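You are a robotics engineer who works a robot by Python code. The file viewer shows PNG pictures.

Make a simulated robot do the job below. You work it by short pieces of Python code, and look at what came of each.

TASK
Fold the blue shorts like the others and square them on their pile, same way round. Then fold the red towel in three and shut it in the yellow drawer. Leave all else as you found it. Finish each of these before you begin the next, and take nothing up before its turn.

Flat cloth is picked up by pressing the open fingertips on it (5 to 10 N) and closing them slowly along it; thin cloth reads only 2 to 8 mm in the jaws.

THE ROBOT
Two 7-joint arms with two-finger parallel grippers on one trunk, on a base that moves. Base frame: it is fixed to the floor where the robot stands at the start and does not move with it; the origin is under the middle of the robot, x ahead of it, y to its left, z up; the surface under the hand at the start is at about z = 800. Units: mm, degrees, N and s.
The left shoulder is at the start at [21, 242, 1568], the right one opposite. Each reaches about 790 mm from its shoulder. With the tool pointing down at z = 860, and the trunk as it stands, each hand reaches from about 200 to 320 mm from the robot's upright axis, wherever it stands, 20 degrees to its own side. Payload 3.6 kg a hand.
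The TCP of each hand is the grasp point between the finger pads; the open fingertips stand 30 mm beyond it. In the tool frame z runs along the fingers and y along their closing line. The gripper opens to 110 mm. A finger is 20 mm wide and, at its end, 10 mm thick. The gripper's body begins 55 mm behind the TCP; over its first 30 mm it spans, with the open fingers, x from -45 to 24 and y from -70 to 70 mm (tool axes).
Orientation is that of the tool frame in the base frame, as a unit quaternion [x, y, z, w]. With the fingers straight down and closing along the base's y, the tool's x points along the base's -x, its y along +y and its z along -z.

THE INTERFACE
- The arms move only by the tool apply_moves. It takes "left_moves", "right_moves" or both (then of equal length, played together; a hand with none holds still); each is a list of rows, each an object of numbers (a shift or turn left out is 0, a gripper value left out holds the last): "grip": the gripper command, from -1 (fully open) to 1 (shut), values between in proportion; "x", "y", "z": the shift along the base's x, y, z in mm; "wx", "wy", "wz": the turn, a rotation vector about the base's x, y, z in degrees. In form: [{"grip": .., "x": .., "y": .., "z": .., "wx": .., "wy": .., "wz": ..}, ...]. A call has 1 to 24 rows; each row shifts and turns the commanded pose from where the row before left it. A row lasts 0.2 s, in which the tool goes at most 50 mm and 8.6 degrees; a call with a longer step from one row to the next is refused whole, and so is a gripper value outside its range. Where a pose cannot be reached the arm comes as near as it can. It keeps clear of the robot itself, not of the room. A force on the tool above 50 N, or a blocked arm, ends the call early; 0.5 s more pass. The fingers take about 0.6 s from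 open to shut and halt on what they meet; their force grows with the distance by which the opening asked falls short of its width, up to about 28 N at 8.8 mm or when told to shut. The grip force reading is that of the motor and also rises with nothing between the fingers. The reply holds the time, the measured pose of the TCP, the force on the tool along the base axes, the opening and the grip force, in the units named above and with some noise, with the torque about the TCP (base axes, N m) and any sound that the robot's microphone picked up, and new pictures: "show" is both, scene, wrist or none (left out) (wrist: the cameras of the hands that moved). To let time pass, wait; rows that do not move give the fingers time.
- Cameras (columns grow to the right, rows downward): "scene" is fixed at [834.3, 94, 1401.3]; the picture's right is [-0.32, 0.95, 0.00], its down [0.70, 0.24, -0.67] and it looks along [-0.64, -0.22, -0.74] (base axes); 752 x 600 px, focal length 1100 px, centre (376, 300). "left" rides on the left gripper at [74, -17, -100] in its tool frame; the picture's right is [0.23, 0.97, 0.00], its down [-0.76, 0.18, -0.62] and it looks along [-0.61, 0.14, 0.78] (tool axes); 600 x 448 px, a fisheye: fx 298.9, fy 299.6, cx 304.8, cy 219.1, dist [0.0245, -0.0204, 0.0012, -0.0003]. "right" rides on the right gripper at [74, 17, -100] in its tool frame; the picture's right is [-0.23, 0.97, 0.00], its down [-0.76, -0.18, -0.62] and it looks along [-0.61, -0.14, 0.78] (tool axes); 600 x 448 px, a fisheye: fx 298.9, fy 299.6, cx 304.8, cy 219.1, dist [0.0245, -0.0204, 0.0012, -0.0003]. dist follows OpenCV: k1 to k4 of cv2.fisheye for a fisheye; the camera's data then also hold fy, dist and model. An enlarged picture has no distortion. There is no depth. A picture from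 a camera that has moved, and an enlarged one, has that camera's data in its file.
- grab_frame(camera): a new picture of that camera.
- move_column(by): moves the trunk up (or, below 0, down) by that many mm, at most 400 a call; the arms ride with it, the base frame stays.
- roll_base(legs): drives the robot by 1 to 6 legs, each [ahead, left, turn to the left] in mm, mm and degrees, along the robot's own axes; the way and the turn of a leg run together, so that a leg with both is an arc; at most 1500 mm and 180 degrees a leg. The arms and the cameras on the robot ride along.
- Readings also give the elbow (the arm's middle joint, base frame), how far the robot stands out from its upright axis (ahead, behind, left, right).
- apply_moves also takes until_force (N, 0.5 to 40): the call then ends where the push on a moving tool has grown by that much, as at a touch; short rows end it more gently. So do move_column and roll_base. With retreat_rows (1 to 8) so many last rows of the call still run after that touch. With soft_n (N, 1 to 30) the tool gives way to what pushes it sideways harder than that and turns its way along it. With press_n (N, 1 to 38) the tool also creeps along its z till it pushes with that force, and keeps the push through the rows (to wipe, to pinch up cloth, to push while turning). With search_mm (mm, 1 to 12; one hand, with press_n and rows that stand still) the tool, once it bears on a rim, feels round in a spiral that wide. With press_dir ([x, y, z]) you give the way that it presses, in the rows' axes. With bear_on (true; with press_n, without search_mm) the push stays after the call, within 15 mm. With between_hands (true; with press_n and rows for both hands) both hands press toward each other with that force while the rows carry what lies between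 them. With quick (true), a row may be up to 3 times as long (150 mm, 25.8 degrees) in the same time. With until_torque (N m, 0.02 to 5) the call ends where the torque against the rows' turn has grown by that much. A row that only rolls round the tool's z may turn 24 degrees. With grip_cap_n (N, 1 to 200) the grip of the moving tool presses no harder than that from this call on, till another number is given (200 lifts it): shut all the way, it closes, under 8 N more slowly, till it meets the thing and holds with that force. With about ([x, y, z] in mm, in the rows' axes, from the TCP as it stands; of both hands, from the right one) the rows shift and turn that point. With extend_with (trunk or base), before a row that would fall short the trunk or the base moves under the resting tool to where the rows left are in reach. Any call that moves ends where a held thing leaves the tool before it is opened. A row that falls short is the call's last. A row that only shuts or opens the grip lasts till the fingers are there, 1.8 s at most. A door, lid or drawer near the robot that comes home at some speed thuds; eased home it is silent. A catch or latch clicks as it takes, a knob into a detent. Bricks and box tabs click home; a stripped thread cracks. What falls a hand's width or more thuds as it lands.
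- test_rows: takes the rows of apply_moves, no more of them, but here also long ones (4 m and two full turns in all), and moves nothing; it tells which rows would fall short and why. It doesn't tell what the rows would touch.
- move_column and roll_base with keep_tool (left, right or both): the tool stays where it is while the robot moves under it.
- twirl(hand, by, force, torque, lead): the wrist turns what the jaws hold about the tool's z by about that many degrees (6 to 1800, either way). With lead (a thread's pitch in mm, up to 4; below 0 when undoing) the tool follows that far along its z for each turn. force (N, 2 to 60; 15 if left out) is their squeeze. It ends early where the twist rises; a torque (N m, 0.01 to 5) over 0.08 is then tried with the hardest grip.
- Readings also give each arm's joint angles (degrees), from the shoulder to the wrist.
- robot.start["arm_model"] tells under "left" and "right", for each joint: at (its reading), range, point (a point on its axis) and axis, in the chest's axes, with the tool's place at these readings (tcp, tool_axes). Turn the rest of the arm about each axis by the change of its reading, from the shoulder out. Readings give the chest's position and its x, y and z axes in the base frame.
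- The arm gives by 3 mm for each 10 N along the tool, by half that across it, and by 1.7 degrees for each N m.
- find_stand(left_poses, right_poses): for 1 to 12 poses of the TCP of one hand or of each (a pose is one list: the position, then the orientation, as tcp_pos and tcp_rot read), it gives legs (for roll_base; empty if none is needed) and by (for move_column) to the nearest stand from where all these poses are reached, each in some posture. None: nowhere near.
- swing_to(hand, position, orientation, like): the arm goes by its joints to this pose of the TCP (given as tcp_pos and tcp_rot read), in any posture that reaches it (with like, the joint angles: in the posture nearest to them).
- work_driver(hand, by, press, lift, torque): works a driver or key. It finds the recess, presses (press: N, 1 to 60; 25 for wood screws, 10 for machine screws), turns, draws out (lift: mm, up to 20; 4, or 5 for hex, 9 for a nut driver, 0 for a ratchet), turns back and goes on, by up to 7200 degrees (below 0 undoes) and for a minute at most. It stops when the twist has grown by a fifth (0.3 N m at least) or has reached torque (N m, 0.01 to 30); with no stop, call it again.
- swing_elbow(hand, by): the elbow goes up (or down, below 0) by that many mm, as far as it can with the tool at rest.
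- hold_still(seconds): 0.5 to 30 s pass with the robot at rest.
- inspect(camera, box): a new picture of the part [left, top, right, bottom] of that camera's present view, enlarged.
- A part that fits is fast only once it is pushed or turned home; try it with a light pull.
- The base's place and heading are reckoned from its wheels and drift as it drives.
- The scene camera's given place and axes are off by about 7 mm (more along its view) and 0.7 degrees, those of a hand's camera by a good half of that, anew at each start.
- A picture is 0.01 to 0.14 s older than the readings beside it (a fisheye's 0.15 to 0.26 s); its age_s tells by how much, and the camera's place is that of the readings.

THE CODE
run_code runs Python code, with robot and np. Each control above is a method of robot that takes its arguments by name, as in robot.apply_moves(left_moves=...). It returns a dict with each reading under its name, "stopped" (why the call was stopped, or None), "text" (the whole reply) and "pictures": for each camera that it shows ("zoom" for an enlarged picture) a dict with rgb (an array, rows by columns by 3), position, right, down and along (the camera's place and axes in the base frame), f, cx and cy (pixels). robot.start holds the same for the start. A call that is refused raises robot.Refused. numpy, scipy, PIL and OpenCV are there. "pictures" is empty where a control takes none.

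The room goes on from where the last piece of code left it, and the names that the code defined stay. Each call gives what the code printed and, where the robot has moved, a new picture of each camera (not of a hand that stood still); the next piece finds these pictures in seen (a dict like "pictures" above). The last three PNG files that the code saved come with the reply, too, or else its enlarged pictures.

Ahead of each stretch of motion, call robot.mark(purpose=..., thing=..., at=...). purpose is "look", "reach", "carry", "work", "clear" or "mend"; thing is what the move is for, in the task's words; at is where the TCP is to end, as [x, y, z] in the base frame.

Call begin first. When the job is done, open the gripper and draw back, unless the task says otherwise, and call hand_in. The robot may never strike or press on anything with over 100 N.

Request:
begin()

```text
The code runs in /workdir/runs/start0.
clock: 0.0
left_tcp_pos: [336.1, 84.3, 1042.8]
left_tcp_rot: [0.002, 1.0, -0.004, -0.002]
left_force: [0.0, 0.0, 0.0]
left_moment: [0.0, 0.0, 0.0]
left_width: 109.9
left_gripper_force: 0.1
left_joint angles: [5.6, -3.5, -25.3, 83.7, 35.0, -109.7, 60.7]
left_elbow: [76.0, 210.1, 1260.7]
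right_tcp_pos: [377.6, -246.0, 1011.7]
right_tcp_rot: [-0.003, 1.0, 0.001, -0.002]
right_force: [0.0, 0.0, 0.0]
right_moment: [0.0, 0.0, 0.0]
right_width: 109.9
right_gripper_force: 0.1
right_joint angles: [43.1, 36.4, -87.8, 75.0, 75.0, -67.0, 65.9]
right_elbow: [205.0, -403.2, 1372.9]
trunk travel left (down, up): [-681.0, 82.0]
robot x, y, heading: [-0.0, 1.6, -0.0]
stands out: [440.0, 290.0, 300.0, 470.0]
chest position: [1.1, -0.2, 1567.8]
chest axes: [[1.0, 0.0, -0.002], [0.0, 1.0, 0.0001], [0.002, -0.0001, 1.0]]
at 0 s; pictures: scene, right, left
```

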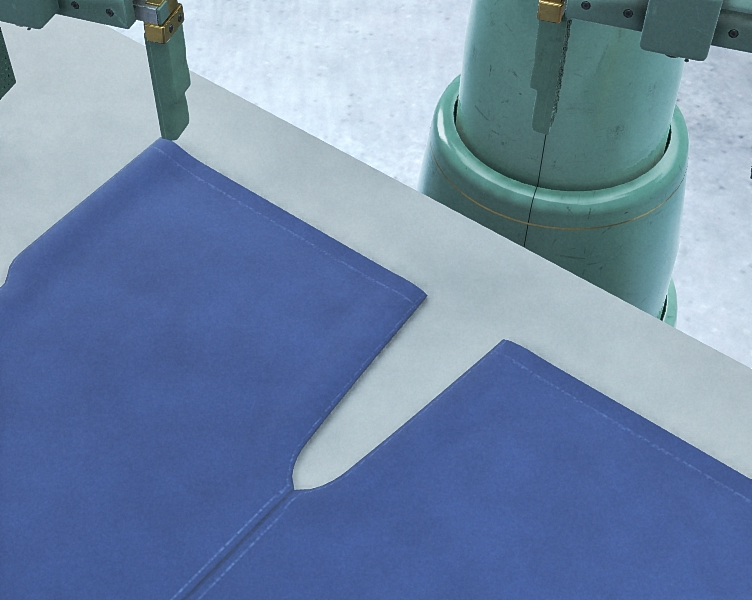

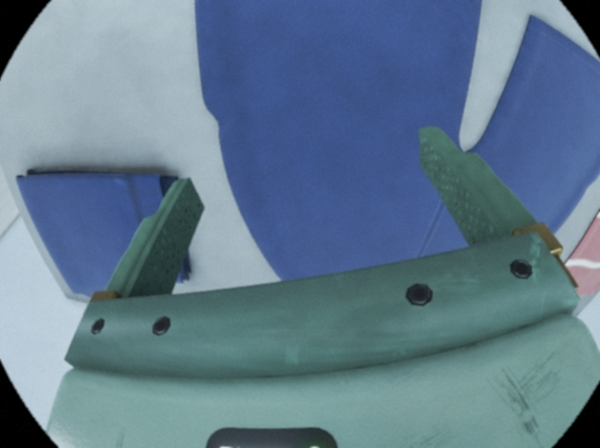

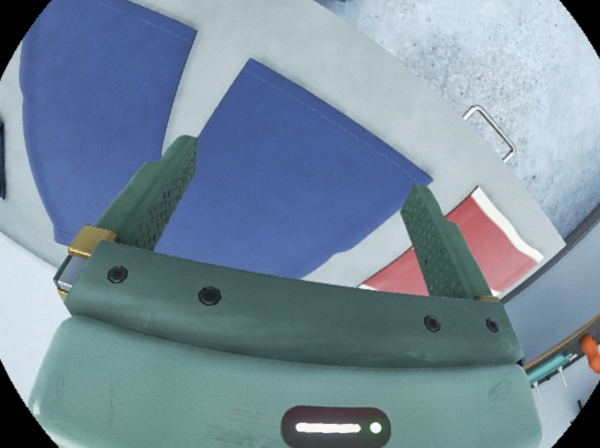

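```python
import numpy as np, cv2, os
from PIL import Image
print(robot.start.keys())
for k,v in robot.start['pictures'].items():
    print(k,{kk:(vv if kk!='rgb' else vv.shape) for kk,vv in v.items()})
print(robot.start['arm_model'])
print(os.getcwd(), os.listdir('.'))
print([m for m in dir(robot) if not m.startswith('_')])
```

```text
dict_keys(['stopped', 'text', 'clock', 'left_tcp_pos', 'left_tcp_rot', 'left_force', 'left_moment', 'left_width', 'left_gripper_force', 'left_joint angles', 'left_elbow', 'right_tcp_pos', 'right_tcp_rot', 'right_force', 'right_moment', 'right_width', 'right_gripper_force', 'right_joint angles', 'right_elbow', 'trunk travel left (down, up)', 'robot x, y, heading', 'stands out', 'chest position', 'chest axes', 'pictures', 'arm_model'])
scene {'position': array([ 834.3,   94. , 1401.3]), 'right': array([-0.3234,  0.9463,  0.    ]), 'down': array([ 0.7005,  0.2394, -0.6723]), 'along': array([-0.6362, -0.2174, -0.7403]), 'f': 1099.6, 'cx': 376.0, 'cy': 300.0, 'age_s': 0.095, 'rgb': (600, 752, 3)}
right {'position': array([ 304.6, -229.6, 1111.3]), 'right': array([2.206e-01, 9.754e-01, 9.000e-04]), 'down': array([ 0.7651, -0.1736,  0.62  ]), 'along': array([ 0.6049, -0.136 , -0.7846]), 'f': 298.9, 'cx': 304.8, 'cy': 219.1, 'fy': 299.6, 'dist': array([ 0.0245, -0.0204,  0.0012, -0.0003]), 'model': 'fisheye', 'age_s': 0.212, 'rgb': (448, 600, 3)}
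left {'position': array([ 262. ,   68.8, 1142.9]), 'right': array([-0.2242,  0.9745, -0.0064]), 'down': array([0.7638, 0.1798, 0.6199]), 'along': array([ 0.6053,  0.1341, -0.7846]), 'f': 298.9, 'cx': 304.8, 'cy': 219.1, 'fy': 299.6, 'dist': array([ 0.0245, -0.0204,  0.0012, -0.0003]), 'model': 'fisheye', 'age_s': 0.241, 'rgb': (448, 600, 3)}
{'left': {'at': [5.56, -3.5, -25.27, 83.72, 34.98, -109.65, 60.67], 'range': [[-66.0, 170.0], [-23.0, 147.0], [-147.0, 147.0], [2.0, 144.0], [-164.0, 164.0], [-164.0, 164.0], [-172.0, 172.0]], 'point': [[19.5, 173.8, 0.2], [19.5, 241.9, 0.2], [28.6, 236.1, -92.8], [75.9, 210.4, -306.4], [159.1, 170.3, -335.1], [335.9, 86.0, -334.3], [335.8, 85.6, -389.3]], 'axis': [[0.0, -1.0, 0.0001], [0.9953, 0.0, 0.0971], [-0.0969, 0.0612, 0.9934], [-0.4303, -0.9026, 0.0136], [-0.9027, 0.4303, -0.0044], [-0.7558, -0.4181, 0.5039], [0.0009, 0.0073, 1.0]], 'slides': [False, False, False, False, False, False, False], 'tcp': [335.7, 84.6, -524.3], 'tool_axes': [[-1.0, 0.0032, 0.0008], [0.0032, 1.0, -0.0073], [-0.0009, -0.0073, -1.0]]}, 'right': {'at': [43.11, 36.35, -87.77, 75.05, 74.99, -66.95, 65.9], 'range': [[-66.0, 170.0], [-23.0, 147.0], [-147.0, 147.0], [2.0, 144.0], [-164.0, 164.0], [-164.0, 164.0], [-172.0, 172.0]], 'point': [[19.5, -173.5, 0.3], [19.5, -241.5, 0.3], [71.1, -297.0, -54.7], [203.9, -403.0, -194.9], [267.8, -368.3, -258.5], [377.7, -245.9, -365.0], [377.5, -245.8, -420.0]], 'axis': [[0.0, -1.0, 0.0001], [-0.7299, -0.0001, -0.6836], [0.5505, -0.5928, -0.5878], [0.7136, -0.0313, 0.6999], [0.5607, 0.6245, -0.5437], [0.7918, -0.3474, -0.5023], [-0.0019, 0.0018, -1.0]], 'slides': [False, False, False, False, False, False, False], 'tcp': [377.3, -245.6, -555.0], 'tool_axes': [[-1.0, -0.0067, 0.0019], [-0.0067, 1.0, 0.0018], [-0.0019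, 0.0018, -1.0]]}}
/workdir/runs/start0 ['now.json', '.link', '.new', '.mark', '.shown', 'printed.txt', 'pics']
['Refused', 'start']
at 0 s; pictures: none, as the robot has not moved
```

```python
from scipy.spatial.transform import Rotation as Rot
def proj(pic,P):
    P=np.asarray(P,float); d=P-np.asarray(pic['position'])
    x=d@np.asarray(pic['right']); y=d@np.asarray(pic['down']); z=d@np.asarray(pic['along'])
    if pic.get('model')=='fisheye':
        r=np.hypot(x,y); th=np.arctan2(r,z); k=pic['dist']
        td=th*(1+k[0]*th**2+k[1]*th**4+k[2]*th**6+k[3]*th**8)
        s=td/np.maximum(r,1e-9)
        u=pic['cx']+pic['f']*x*s; v=pic['cy']+pic['fy']*y*s
        bad=th>1.35
    else:
        u=pic['cx']+pic['f']*x/z; v=pic['cy']+pic.get('fy',pic['f'])*y/z; bad=z<=0
    u=np.where(bad,-1e4,u); v=np.where(bad,-1e4,v)
    return np.stack([u,v],-1)
def ray(pic,u,v):
    x=(u-pic['cx'])/pic['f']; y=(v-pic['cy'])/pic.get('fy',pic['f'])
    if pic.get('model')=='fisheye':
        td=np.hypot(x,y); k=pic['dist']; th=td
        for i in range(30):
            th=td/(1+k[0]*th**2+k[1]*th**4+k[2]*th**6+k[3]*th**8)
        s=np.sin(th)/max(td,1e-9); d=np.array([x*s,y*s,np.cos(th)])
    else:
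        d=np.array([x,y,1.]); d/=np.linalg.norm(d)
    return d[0]*np.asarray(pic['right'])+d[1]*np.asarray(pic['down'])+d[2]*np.asarray(pic['along'])
def hit(pic,u,v,z=800):
    d=ray(pic,u,v); p=np.asarray(pic['position']); return p+d*(z-p[2])/d[2]
def ortho(pic,xr=(100,900),yr=(-800,800),z=800,s=1.0,grid=100,name=None):
    # up = +x, left = +y
    xs=np.arange(xr[1],xr[0],-1/s); ys=np.arange(yr[1],yr[0],-1/s)
    Y,X=np.meshgrid(ys,xs); P=np.stack([X,Y,np.full_like(X,z)],-1)
    uv=proj(pic,P).astype(np.float32)
    im=cv2.remap(np.ascontiguousarray(pic['rgb']),uv[...,0],uv[...,1],cv2.INTER_CUBIC)
    if grid:
        im=drawgrid(im,xr,yr,s,grid)
    if name: Image.fromarray(im).save(name)
    return im
def drawgrid(im,xr,yr,s,grid):
    im=im.copy(); ov=im.copy()
    for x in np.arange(np.ceil(xr[0]/grid)*grid,xr[1]+1,grid):
        r=int(round((xr[1]-x)*s)); cv2.line(ov,(0,r),(im.shape[1],r),(255,255,0),1)
    for y in np.arange(np.ceil(yr[0]/grid)*grid,yr[1]+1,grid):
        c=int(round((yr[1]-y)*s)); cv2.line(ov,(c,0),(c,im.shape[0]),(255,255,0),1)
    im=cv2.addWeighted(ov,0.35,im,0.65,0)
    for x in np.arange(np.ceil(xr[0]/grid)*grid,xr[1]+1,grid):
        r=int(round((xr[1]-x)*s)); cv2.putText(im,str(int(x)),(2,r-2),0,0.4,(255,60,0),1,cv2.LINE_AA)
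    for y in np.arange(np.ceil(yr[0]/grid)*grid,yr[1]+1,grid):
        c=int(round((yr[1]-y)*s)); cv2.putText(im,str(int(y)),(c+2,12),0,0.4,(255,60,0),1,cv2.LINE_AA)
    return im
S0=robot.start['pictures']
for k in ['scene','left','right']:
    ortho(S0[k],(0,1000),(-900,900),s=0.8,name=f'o_{k}.png')
```

```text
at 0 s; pictures: o_scene.png, o_left.png, o_right.png
```

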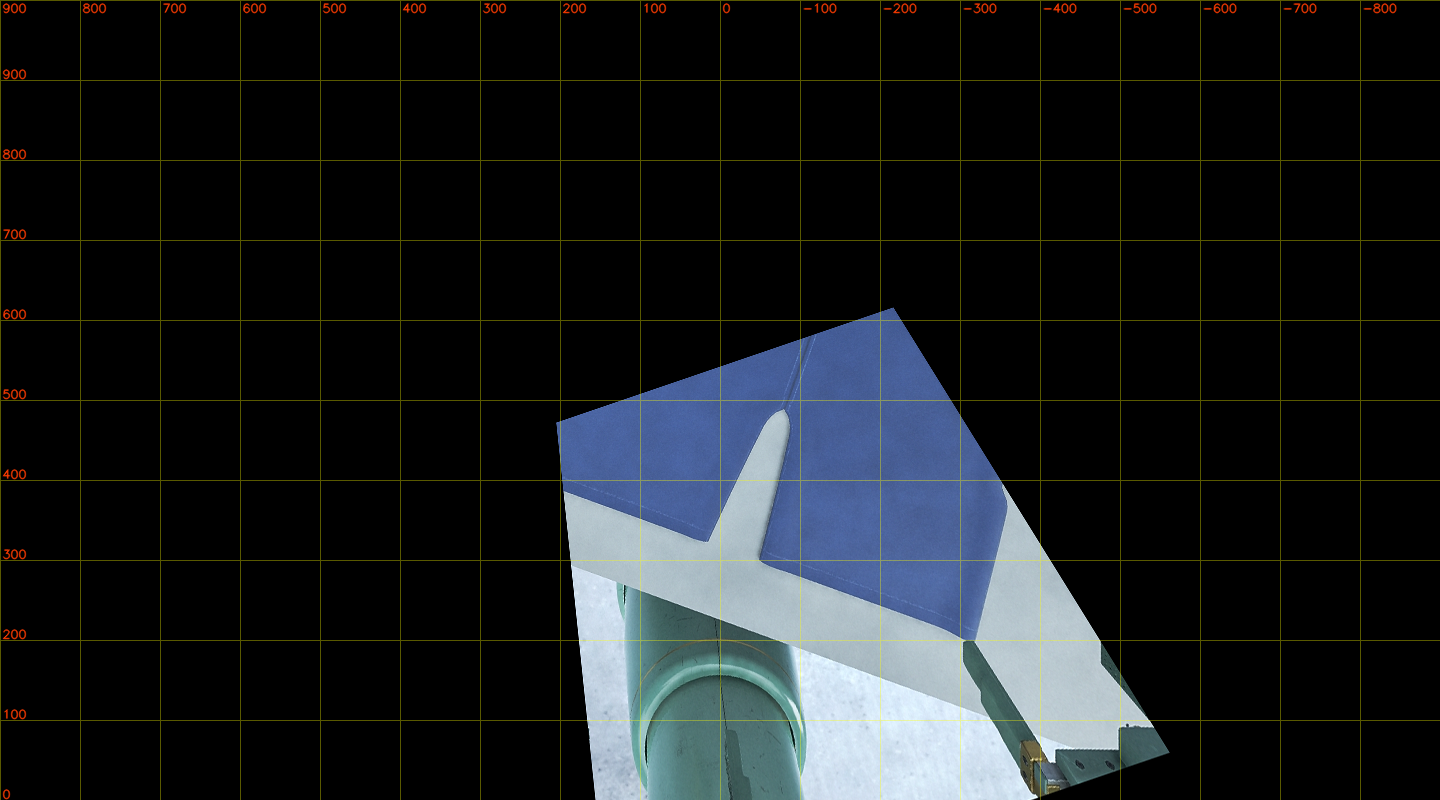

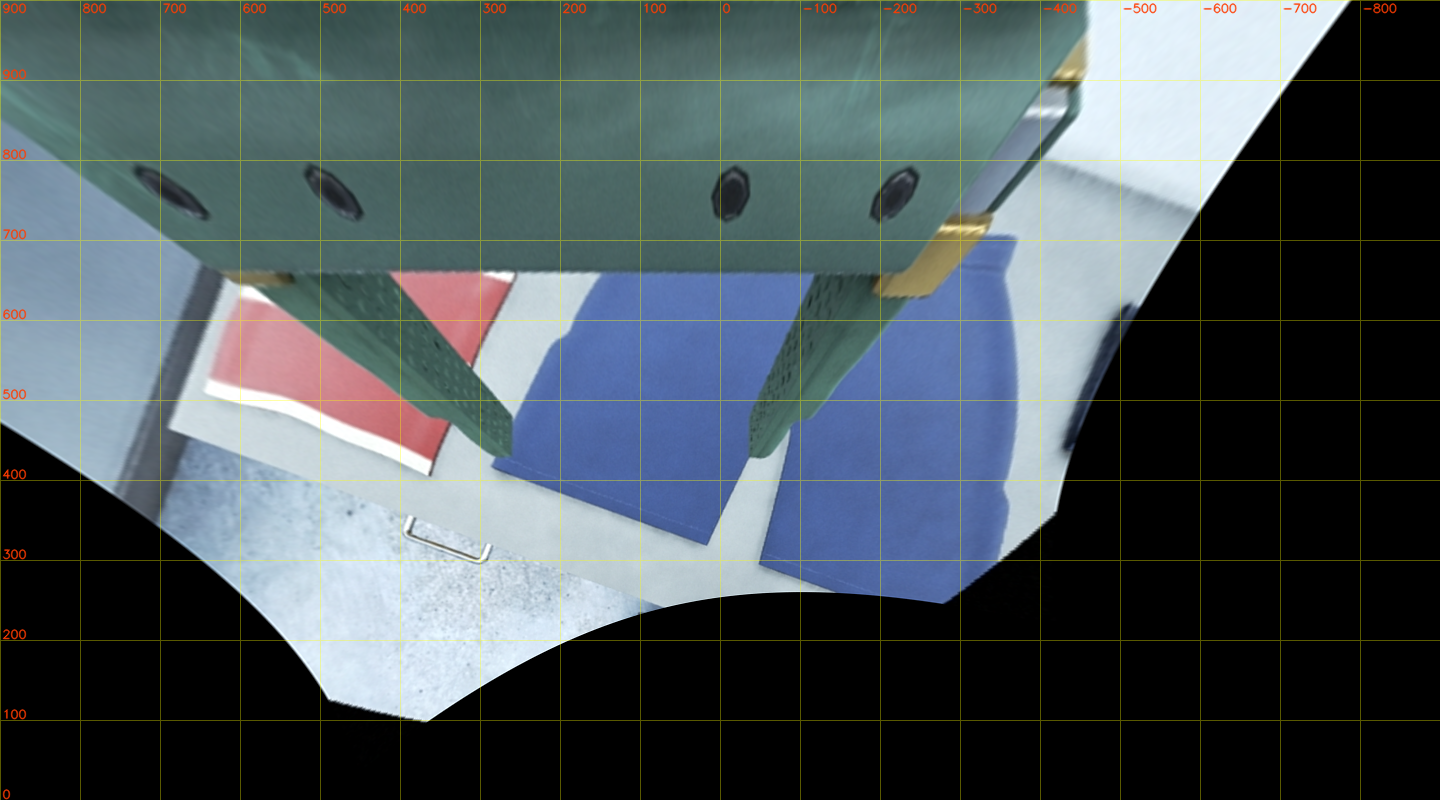

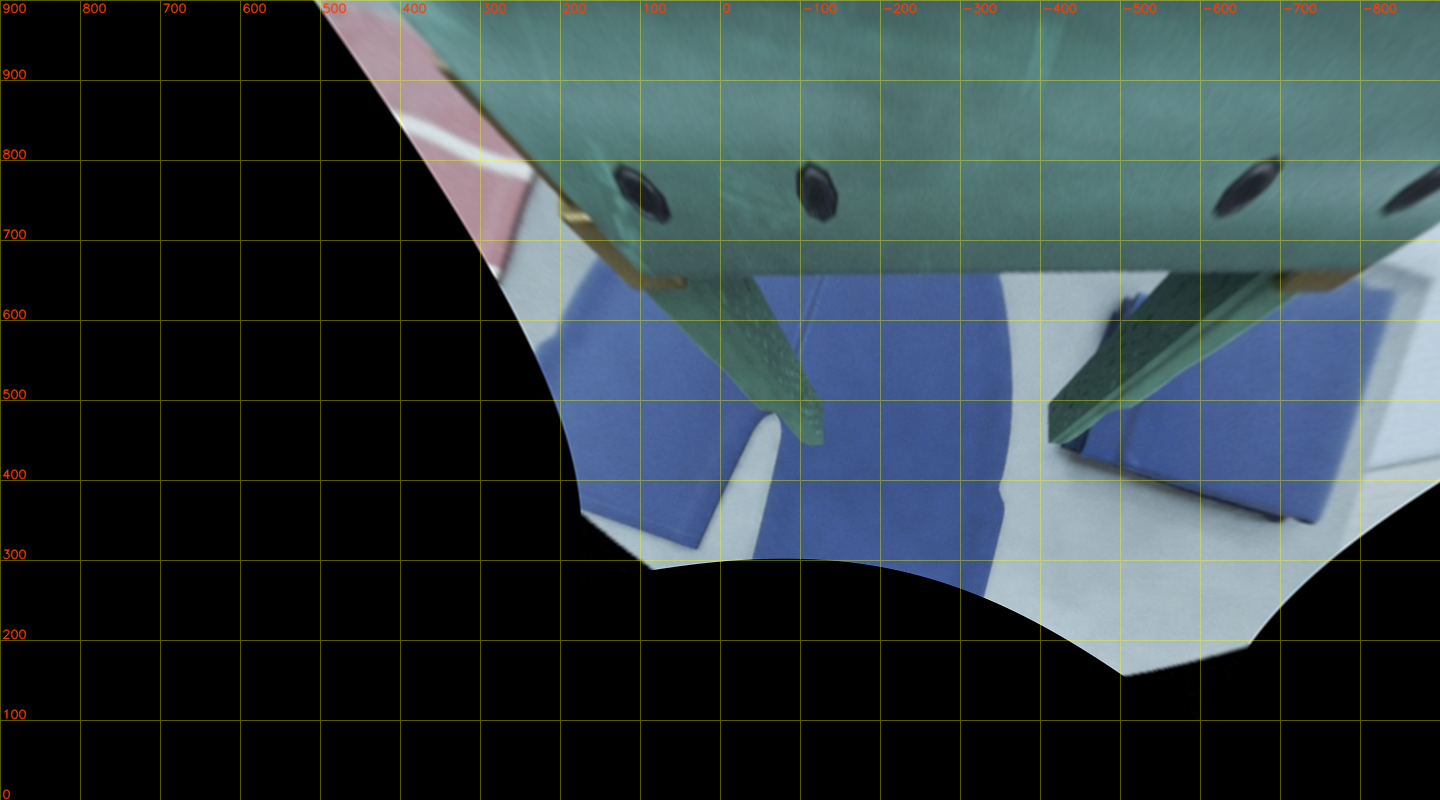

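```python
r=robot.inspect(camera='right',box=[0,140,230,320]); Z1=r['pictures']['zoom']
print({kk:(vv if kk!='rgb' else vv.shape) for kk,vv in Z1.items()})
r=robot.inspect(camera='left',box=[340,60,600,330]); Z2=r['pictures']['zoom']
r=robot.inspect(camera='left',box=[0,60,200,300]); Z3=r['pictures']['zoom']
```

```text
{'position': array([ 304.6, -229.6, 1111.3]), 'right': array([2.206e-01, 9.754e-01, 9.000e-04]), 'down': array([ 0.7651, -0.1736,  0.62  ]), 'along': array([ 0.6049, -0.136 , -0.7846]), 'f': 404.1, 'cx': 702.9, 'cy': 271.9, 'age_s': 0.212, 'rgb': (600, 600, 3)}
at 0 s; pictures: 002_zoom.png, 003_zoom.png, 004_zoom.png
```

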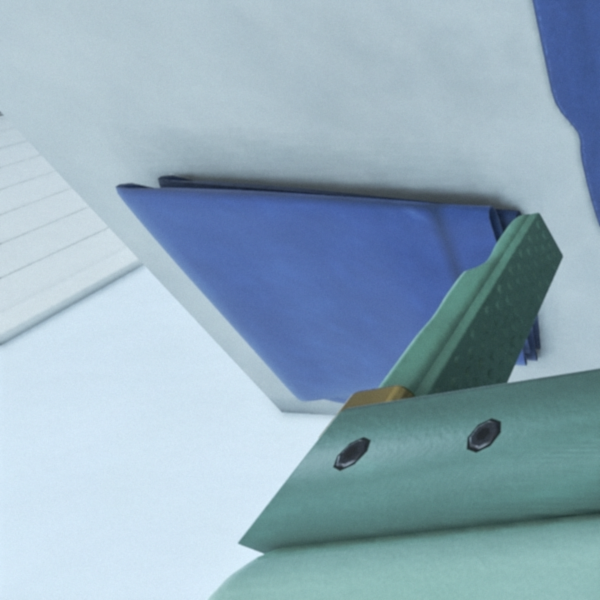

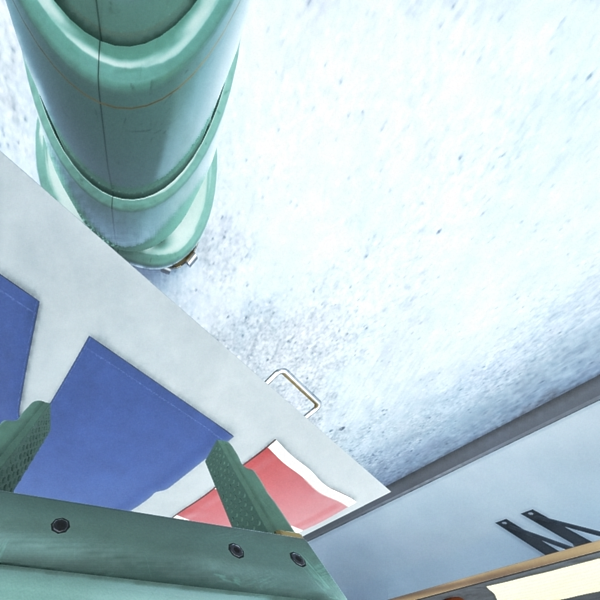

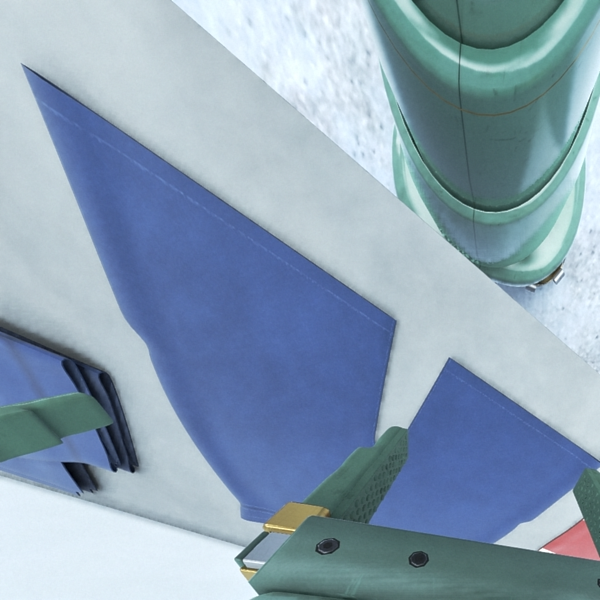

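```python
r=robot.inspect(camera='right',box=[120,160,210,290]); Z4=r['pictures']['zoom']
r=robot.inspect(camera='right',box=[10,150,130,310]); Z5=r['pictures']['zoom']
r=robot.inspect(camera='left',box=[0,115,25,205]); Z6=r['pictures']['zoom']
```

```text
at 0 s; pictures: 005_zoom.png, 006_zoom.png, 007_zoom.png
```

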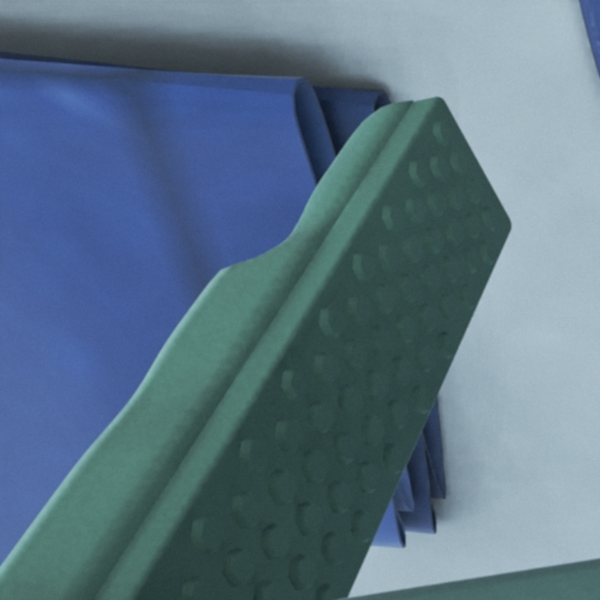

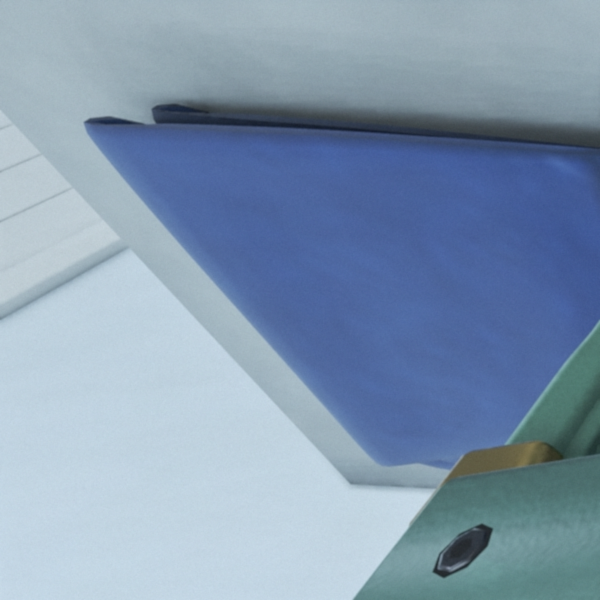

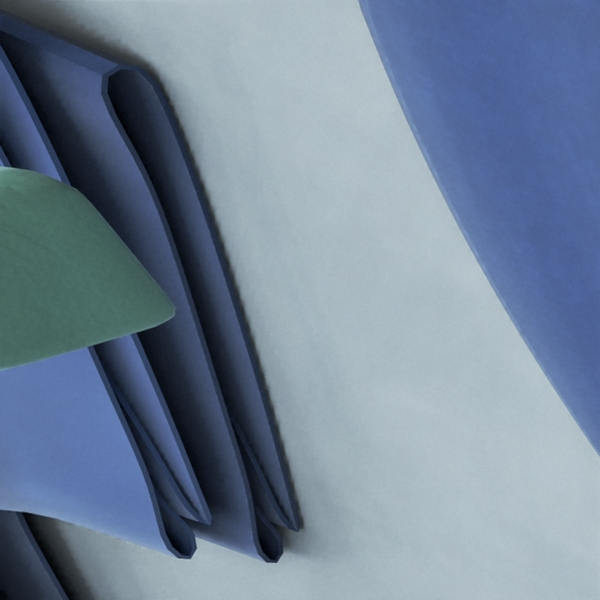

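```python
r=robot.inspect(camera='left',box=[0,100,30,230]); Z7=r['pictures']['zoom']
print({kk:(vv if kk!='rgb' else vv.shape) for kk,vv in Z7.items()})
Image.fromarray(Z7['rgb']).resize((1000,1000),Image.BICUBIC).save('a.png')
try:
    r=robot.inspect(camera='left',box=[-60,100,30,260]); Z8=r['pictures']['zoom']
    print({kk:(vv if kk!='rgb' else vv.shape) for kk,vv in Z8.items()})
    Image.fromarray(Z8['rgb']).resize((1000,1000),Image.BICUBIC).save('b.png')
except Exception as e: print(e)
ortho(Z1,(200,750),(-950,-350),z=830,s=1.6,grid=50,name='c.png')
```

```text
{'position': array([ 262. ,   68.8, 1142.9]), 'right': array([-0.2242,  0.9745, -0.0064]), 'down': array([0.7638, 0.1798, 0.6199]), 'along': array([ 0.6053,  0.1341, -0.7846]), 'f': 790.9, 'cx': 1523.1, 'cy': 554.2, 'age_s': 0.241, 'rgb': (600, 600, 3)}
-60 is not a number from 0 to 600
at 0 s; pictures: a.png, c.png
```

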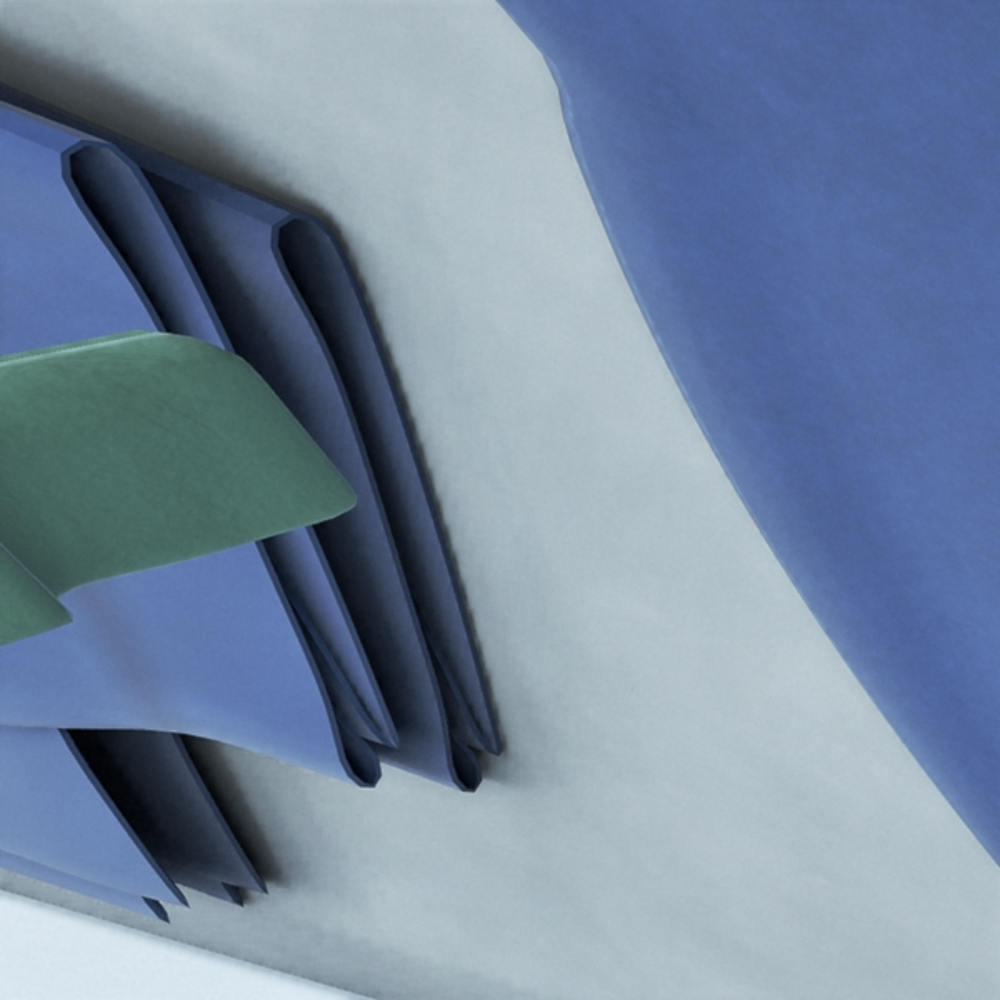

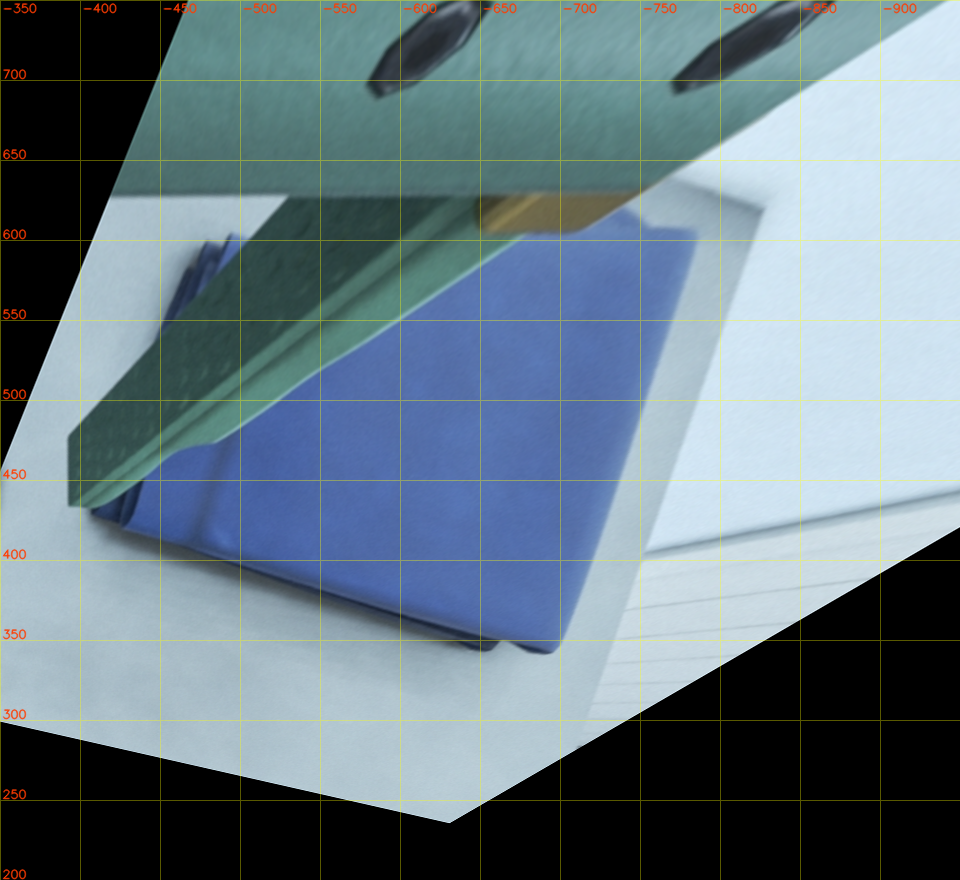

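```python
def zoom(cam,box,name=None,size=1000,gain=1.0,gamma=1.0):
    z=robot.inspect(camera=cam,box=[int(b) for b in box])['pictures']['zoom']
    if name:
        im=z['rgb'].astype(float)/255
        im=np.clip((im*gain)**gamma,0,1)
        h,w=im.shape[:2]
        Image.fromarray((im*255).astype(np.uint8)).resize((size,int(size*h/w)),Image.BICUBIC).save(name)
    return z
P=hit(Z7,400*0.6,720*0.6,815); print(P, proj(S0['left'],P))
P=hit(Z7,200*0.6,850*0.6,815); print(P, proj(S0['left'],P))
z=zoom('left',[0,175,8,205],'a.png',gamma=0.7); print(z['f'])
z=zoom('left',[0,150,3,240],'b.png',gamma=0.7); print(z['f'])
z=zoom('scene',[0,120,220,330],'c.png')
```

```text
[ 582.74534464 -486.98911059  815.        ] [-1.64098496e-01  1.89998049e+02]
[ 651.7825409  -582.52953405  815.        ] [-12.17024209 209.10176249]
2238.2
1230.9
at 0 s; pictures: a.png, b.png, c.png
```

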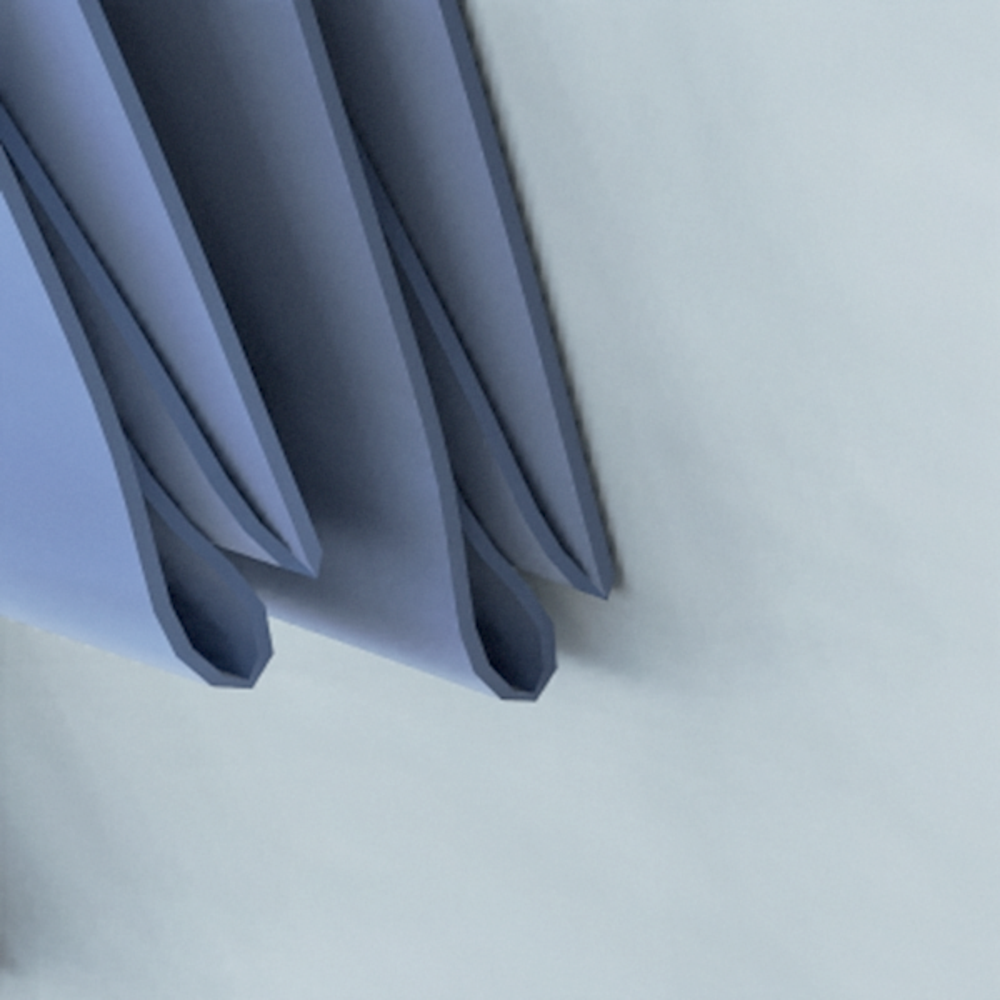

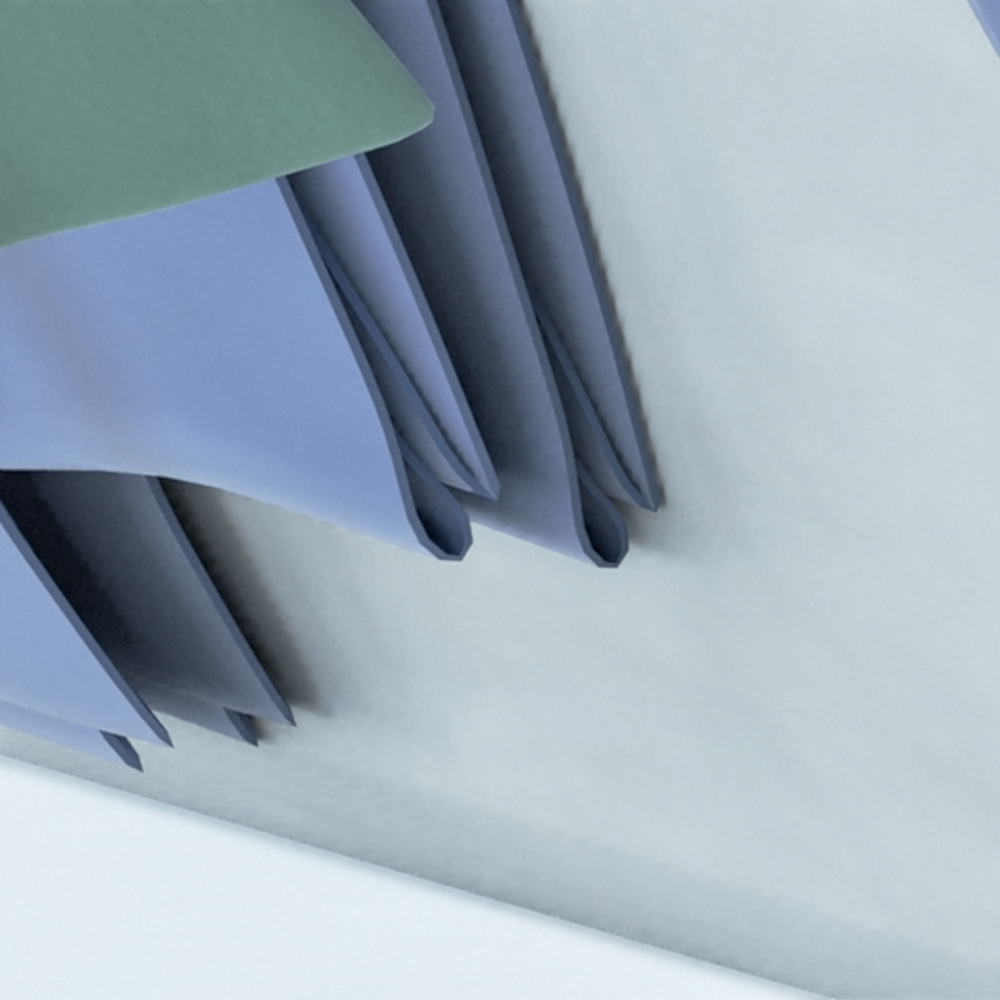

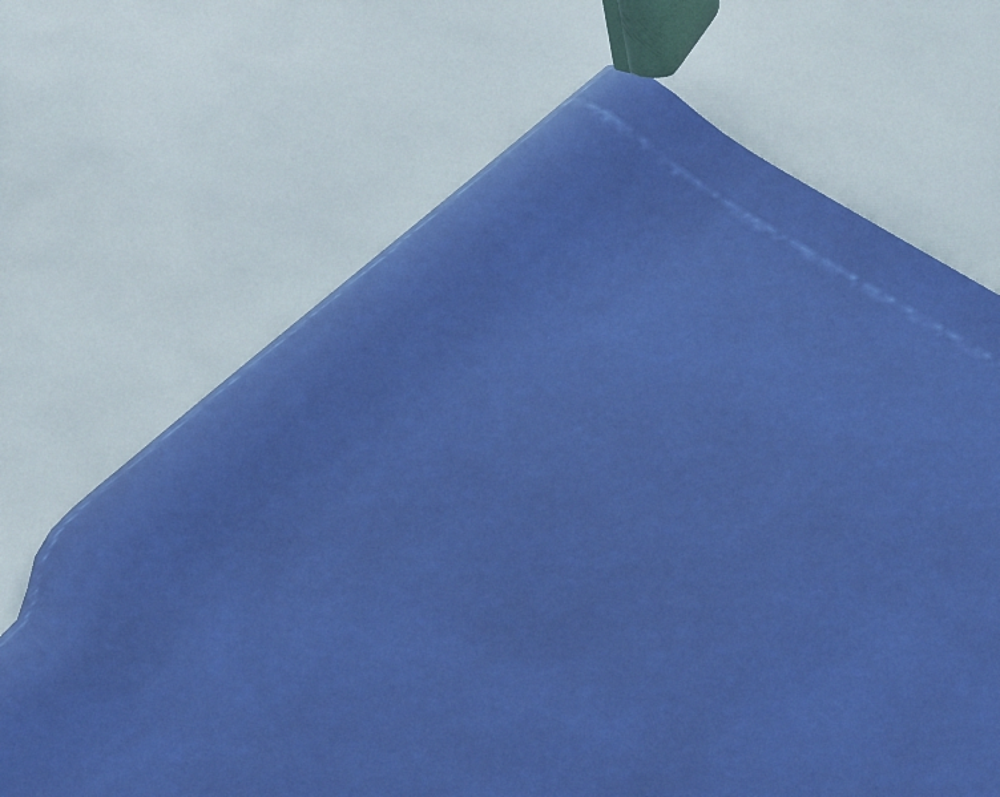

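```python
z=zoom('left',[0,0,300,10],'a.png'); print(z['f'],z['cx'],z['cy']); ZA=z
z=zoom('left',[300,0,600,10],'b.png'); print(z['f'],z['cx'],z['cy']); ZB=z
z=zoom('right',[0,0,600,10],'c.png'); print(z['f'],z['cx'],z['cy']); ZC=z
```

```text
282.3 605.2 605.2
277.2 5.2 594.4
139.9 299.8 299.8
at 0 s; pictures: a.png, b.png, c.png
```

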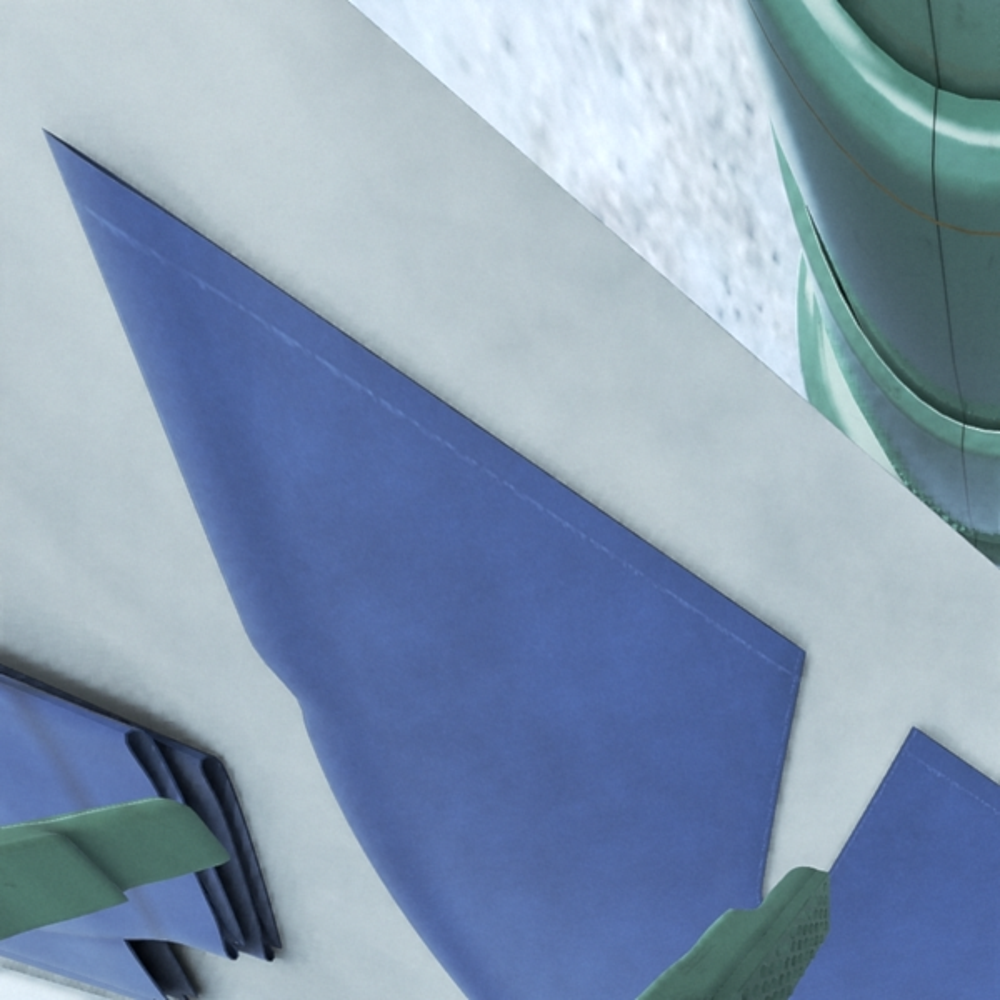

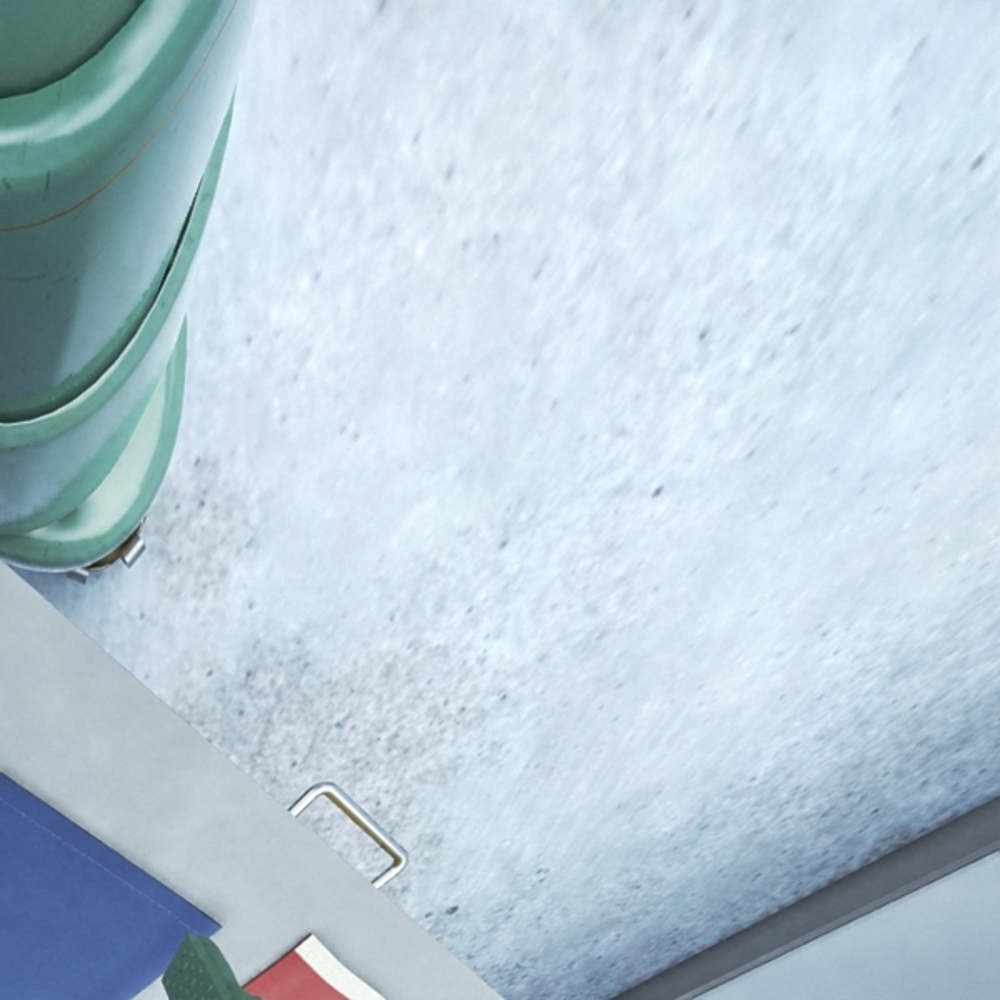

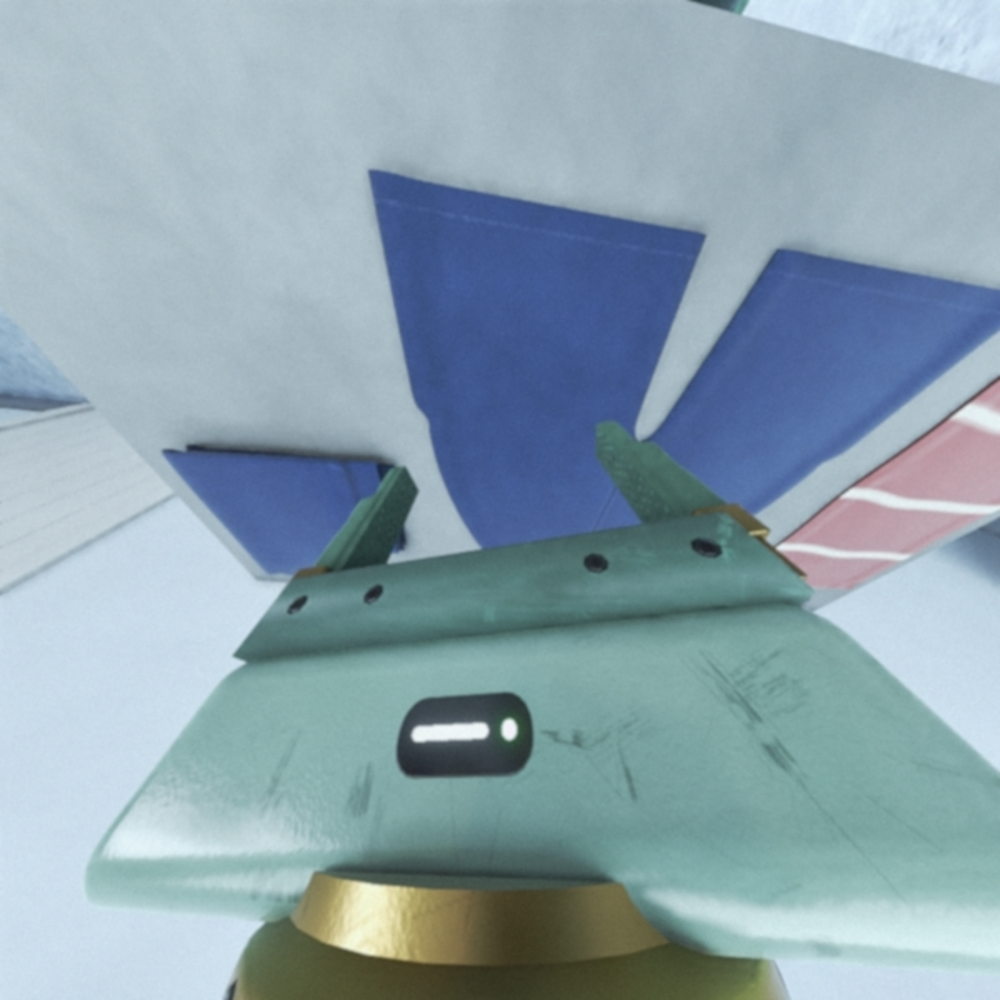

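```python
def tri(*obs):
    A=np.zeros((3,3)); b=np.zeros(3); L=[]
    for pic,u,v in obs:
        d=ray(pic,u,v); p=np.asarray(pic['position']); M=np.eye(3)-np.outer(d,d); A+=M; b+=M@p; L.append((p,M))
    X=np.linalg.solve(A,b); return X,[round(float(np.linalg.norm(M@(X-p))),1) for p,M in L]
np.set_printoptions(precision=1,suppress=True,linewidth=160)
sc=S0['scene']
e1=hit(sc,130,38); e2=hit(sc,752,370); print(e1,e2,np.degrees(np.arctan2(*(e2-e1)[:2])))
e3=hit(ZA,348*.6,0); e4=hit(ZB,500*.6,999*.6); print(e3,e4,np.degrees(np.arctan2(*(e4-e3)[:2])))
# hem corners
print('inner R hem',tri((sc,427,295),(ZA,806*.6,651*.6),(ZC,706*.6,235*.6)))
print('inner L hem',tri((sc,505,340),(ZA,913*.6,727*.6),(ZC,779*.6,250*.6)))
print('outer R hem',tri((sc,163,138),(ZA,44*.6,129*.6),(ZC,370*.6,170*.6)))
# pile
print('top waist near',tri((Z7,70*.6,150*.6),(Z4,297,85)))
print('low waist near',tri((Z7,278*.6,225*.6),(Z4,378,95)))
print('top waist far',tri((Z7,365*.6,785*.6),(Z4,395,546)))
print('low waist far',tri((Z7,467*.6,791*.6),(Z4,425,532)))
print('lowest waist far',tri((Z7,500*.6,753*.6),(Z4,445,497)))
# column collar
for (u,v) in [(535,205),(537,188),(430,130),(687,135),(422,188),(680,285)]:
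    d=ray(sc,u,v); p=sc['position']; t=-(p[:2]-[0,1.6])@d[:2]/(d[:2]@d[:2]); X=p+t*d; print((u,v),X,np.hypot(X[0],X[1]-1.6))
```

```text
[  76.9 -409.9  800. ] [295.1 187.2 800. ] 20.078970664818367
[ 145.1 -195.1  800. ] [429.3 584.6 800. ] 20.023454631451322
inner R hem (array([295.2, -44.7, 802.9]), [7.1, 1.1, 7.3])
inner L hem (array([319.5,  20.3, 804.6]), [7.3, 2.0, 7.7])
outer R hem (array([ 198.1, -312.5,  804.4]), [4.5, 3.0, 5.1])
top waist near (array([ 422.4, -429.2,  828.1]), [0.6, 0.6])
low waist near (array([ 436.7, -418.3,  814.1]), [0.2, 0.2])
top waist far (array([ 603.6, -497.8,  826.4]), [3.0, 3.0])
low waist far (array([ 616.6, -498.4,  809.7]), [2.7, 2.7])
lowest waist far (array([ 601.4, -483.2,  807.3]), [3.2, 3.2])
(535, 205) [  2.8 -19.2 638.4] 21.023584529736024
(537, 188) [  2.9 -19.7 661.4] 21.48741752460246
(430, 130) [  34.5 -124.7  732. ] 130.9465888728268
(687, 135) [  1.8 108.3 762.1] 106.72943089220892
(422, 188) [  36.8 -129.6  658.3] 136.2887963614567
(680, 285) [  7.7 140.  579.2] 138.6596973111389
at 0 s; pictures: none, as the robot has not moved
```

```python
TH=np.radians(-20.05)
RT=np.array([[np.cos(TH),-np.sin(TH),0],[np.sin(TH),np.cos(TH),0],[0,0,1]])  # table->base
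def t2b(p): return np.asarray(p,float)@RT.T
def b2t(p): return np.asarray(p,float)@RT
def orthoT(pic,ur=(100,950),vr=(-650,900),z=802,s=1.0,grid=100,name=None,gamma=1.0):
    q=dict(pic)
    for k in ['position','right','down','along']: q[k]=b2t(pic[k])
    if gamma!=1.0: q['rgb']=((pic['rgb']/255.)**gamma*255).astype(np.uint8)
    return ortho(q,ur,vr,z,s,grid,name)
def hitT(pic,u,v,z=802): return b2t(hit(pic,u,v,z))
def zoomT(cam,pts,ref,name=None,**k):
    uv=proj(ref,t2b(np.array(pts,float))); W,H=ref['rgb'].shape[1],ref['rgb'].shape[0]
    box=[max(0,min(W-2,uv[:,0].min())),max(0,min(H-2,uv[:,1].min())),min(W,max(2,uv[:,0].max())),min(H,max(2,uv[:,1].max()))]
    return zoom(cam,box,name,**k)
ZD=zoom('right',[400,0,600,300]); ZE=zoom('left',[350,150,580,330])
orthoT(ZD,(100,950),(-100,900),s=1.1,name='a.png')
orthoT(ZE,(100,950),(-100,900),s=1.1,name='b.png')
orthoT(Z3,(100,950),(-650,500),s=1.1,name='c.png')
```

```text
at 0 s; pictures: a.png, b.png, c.png
```

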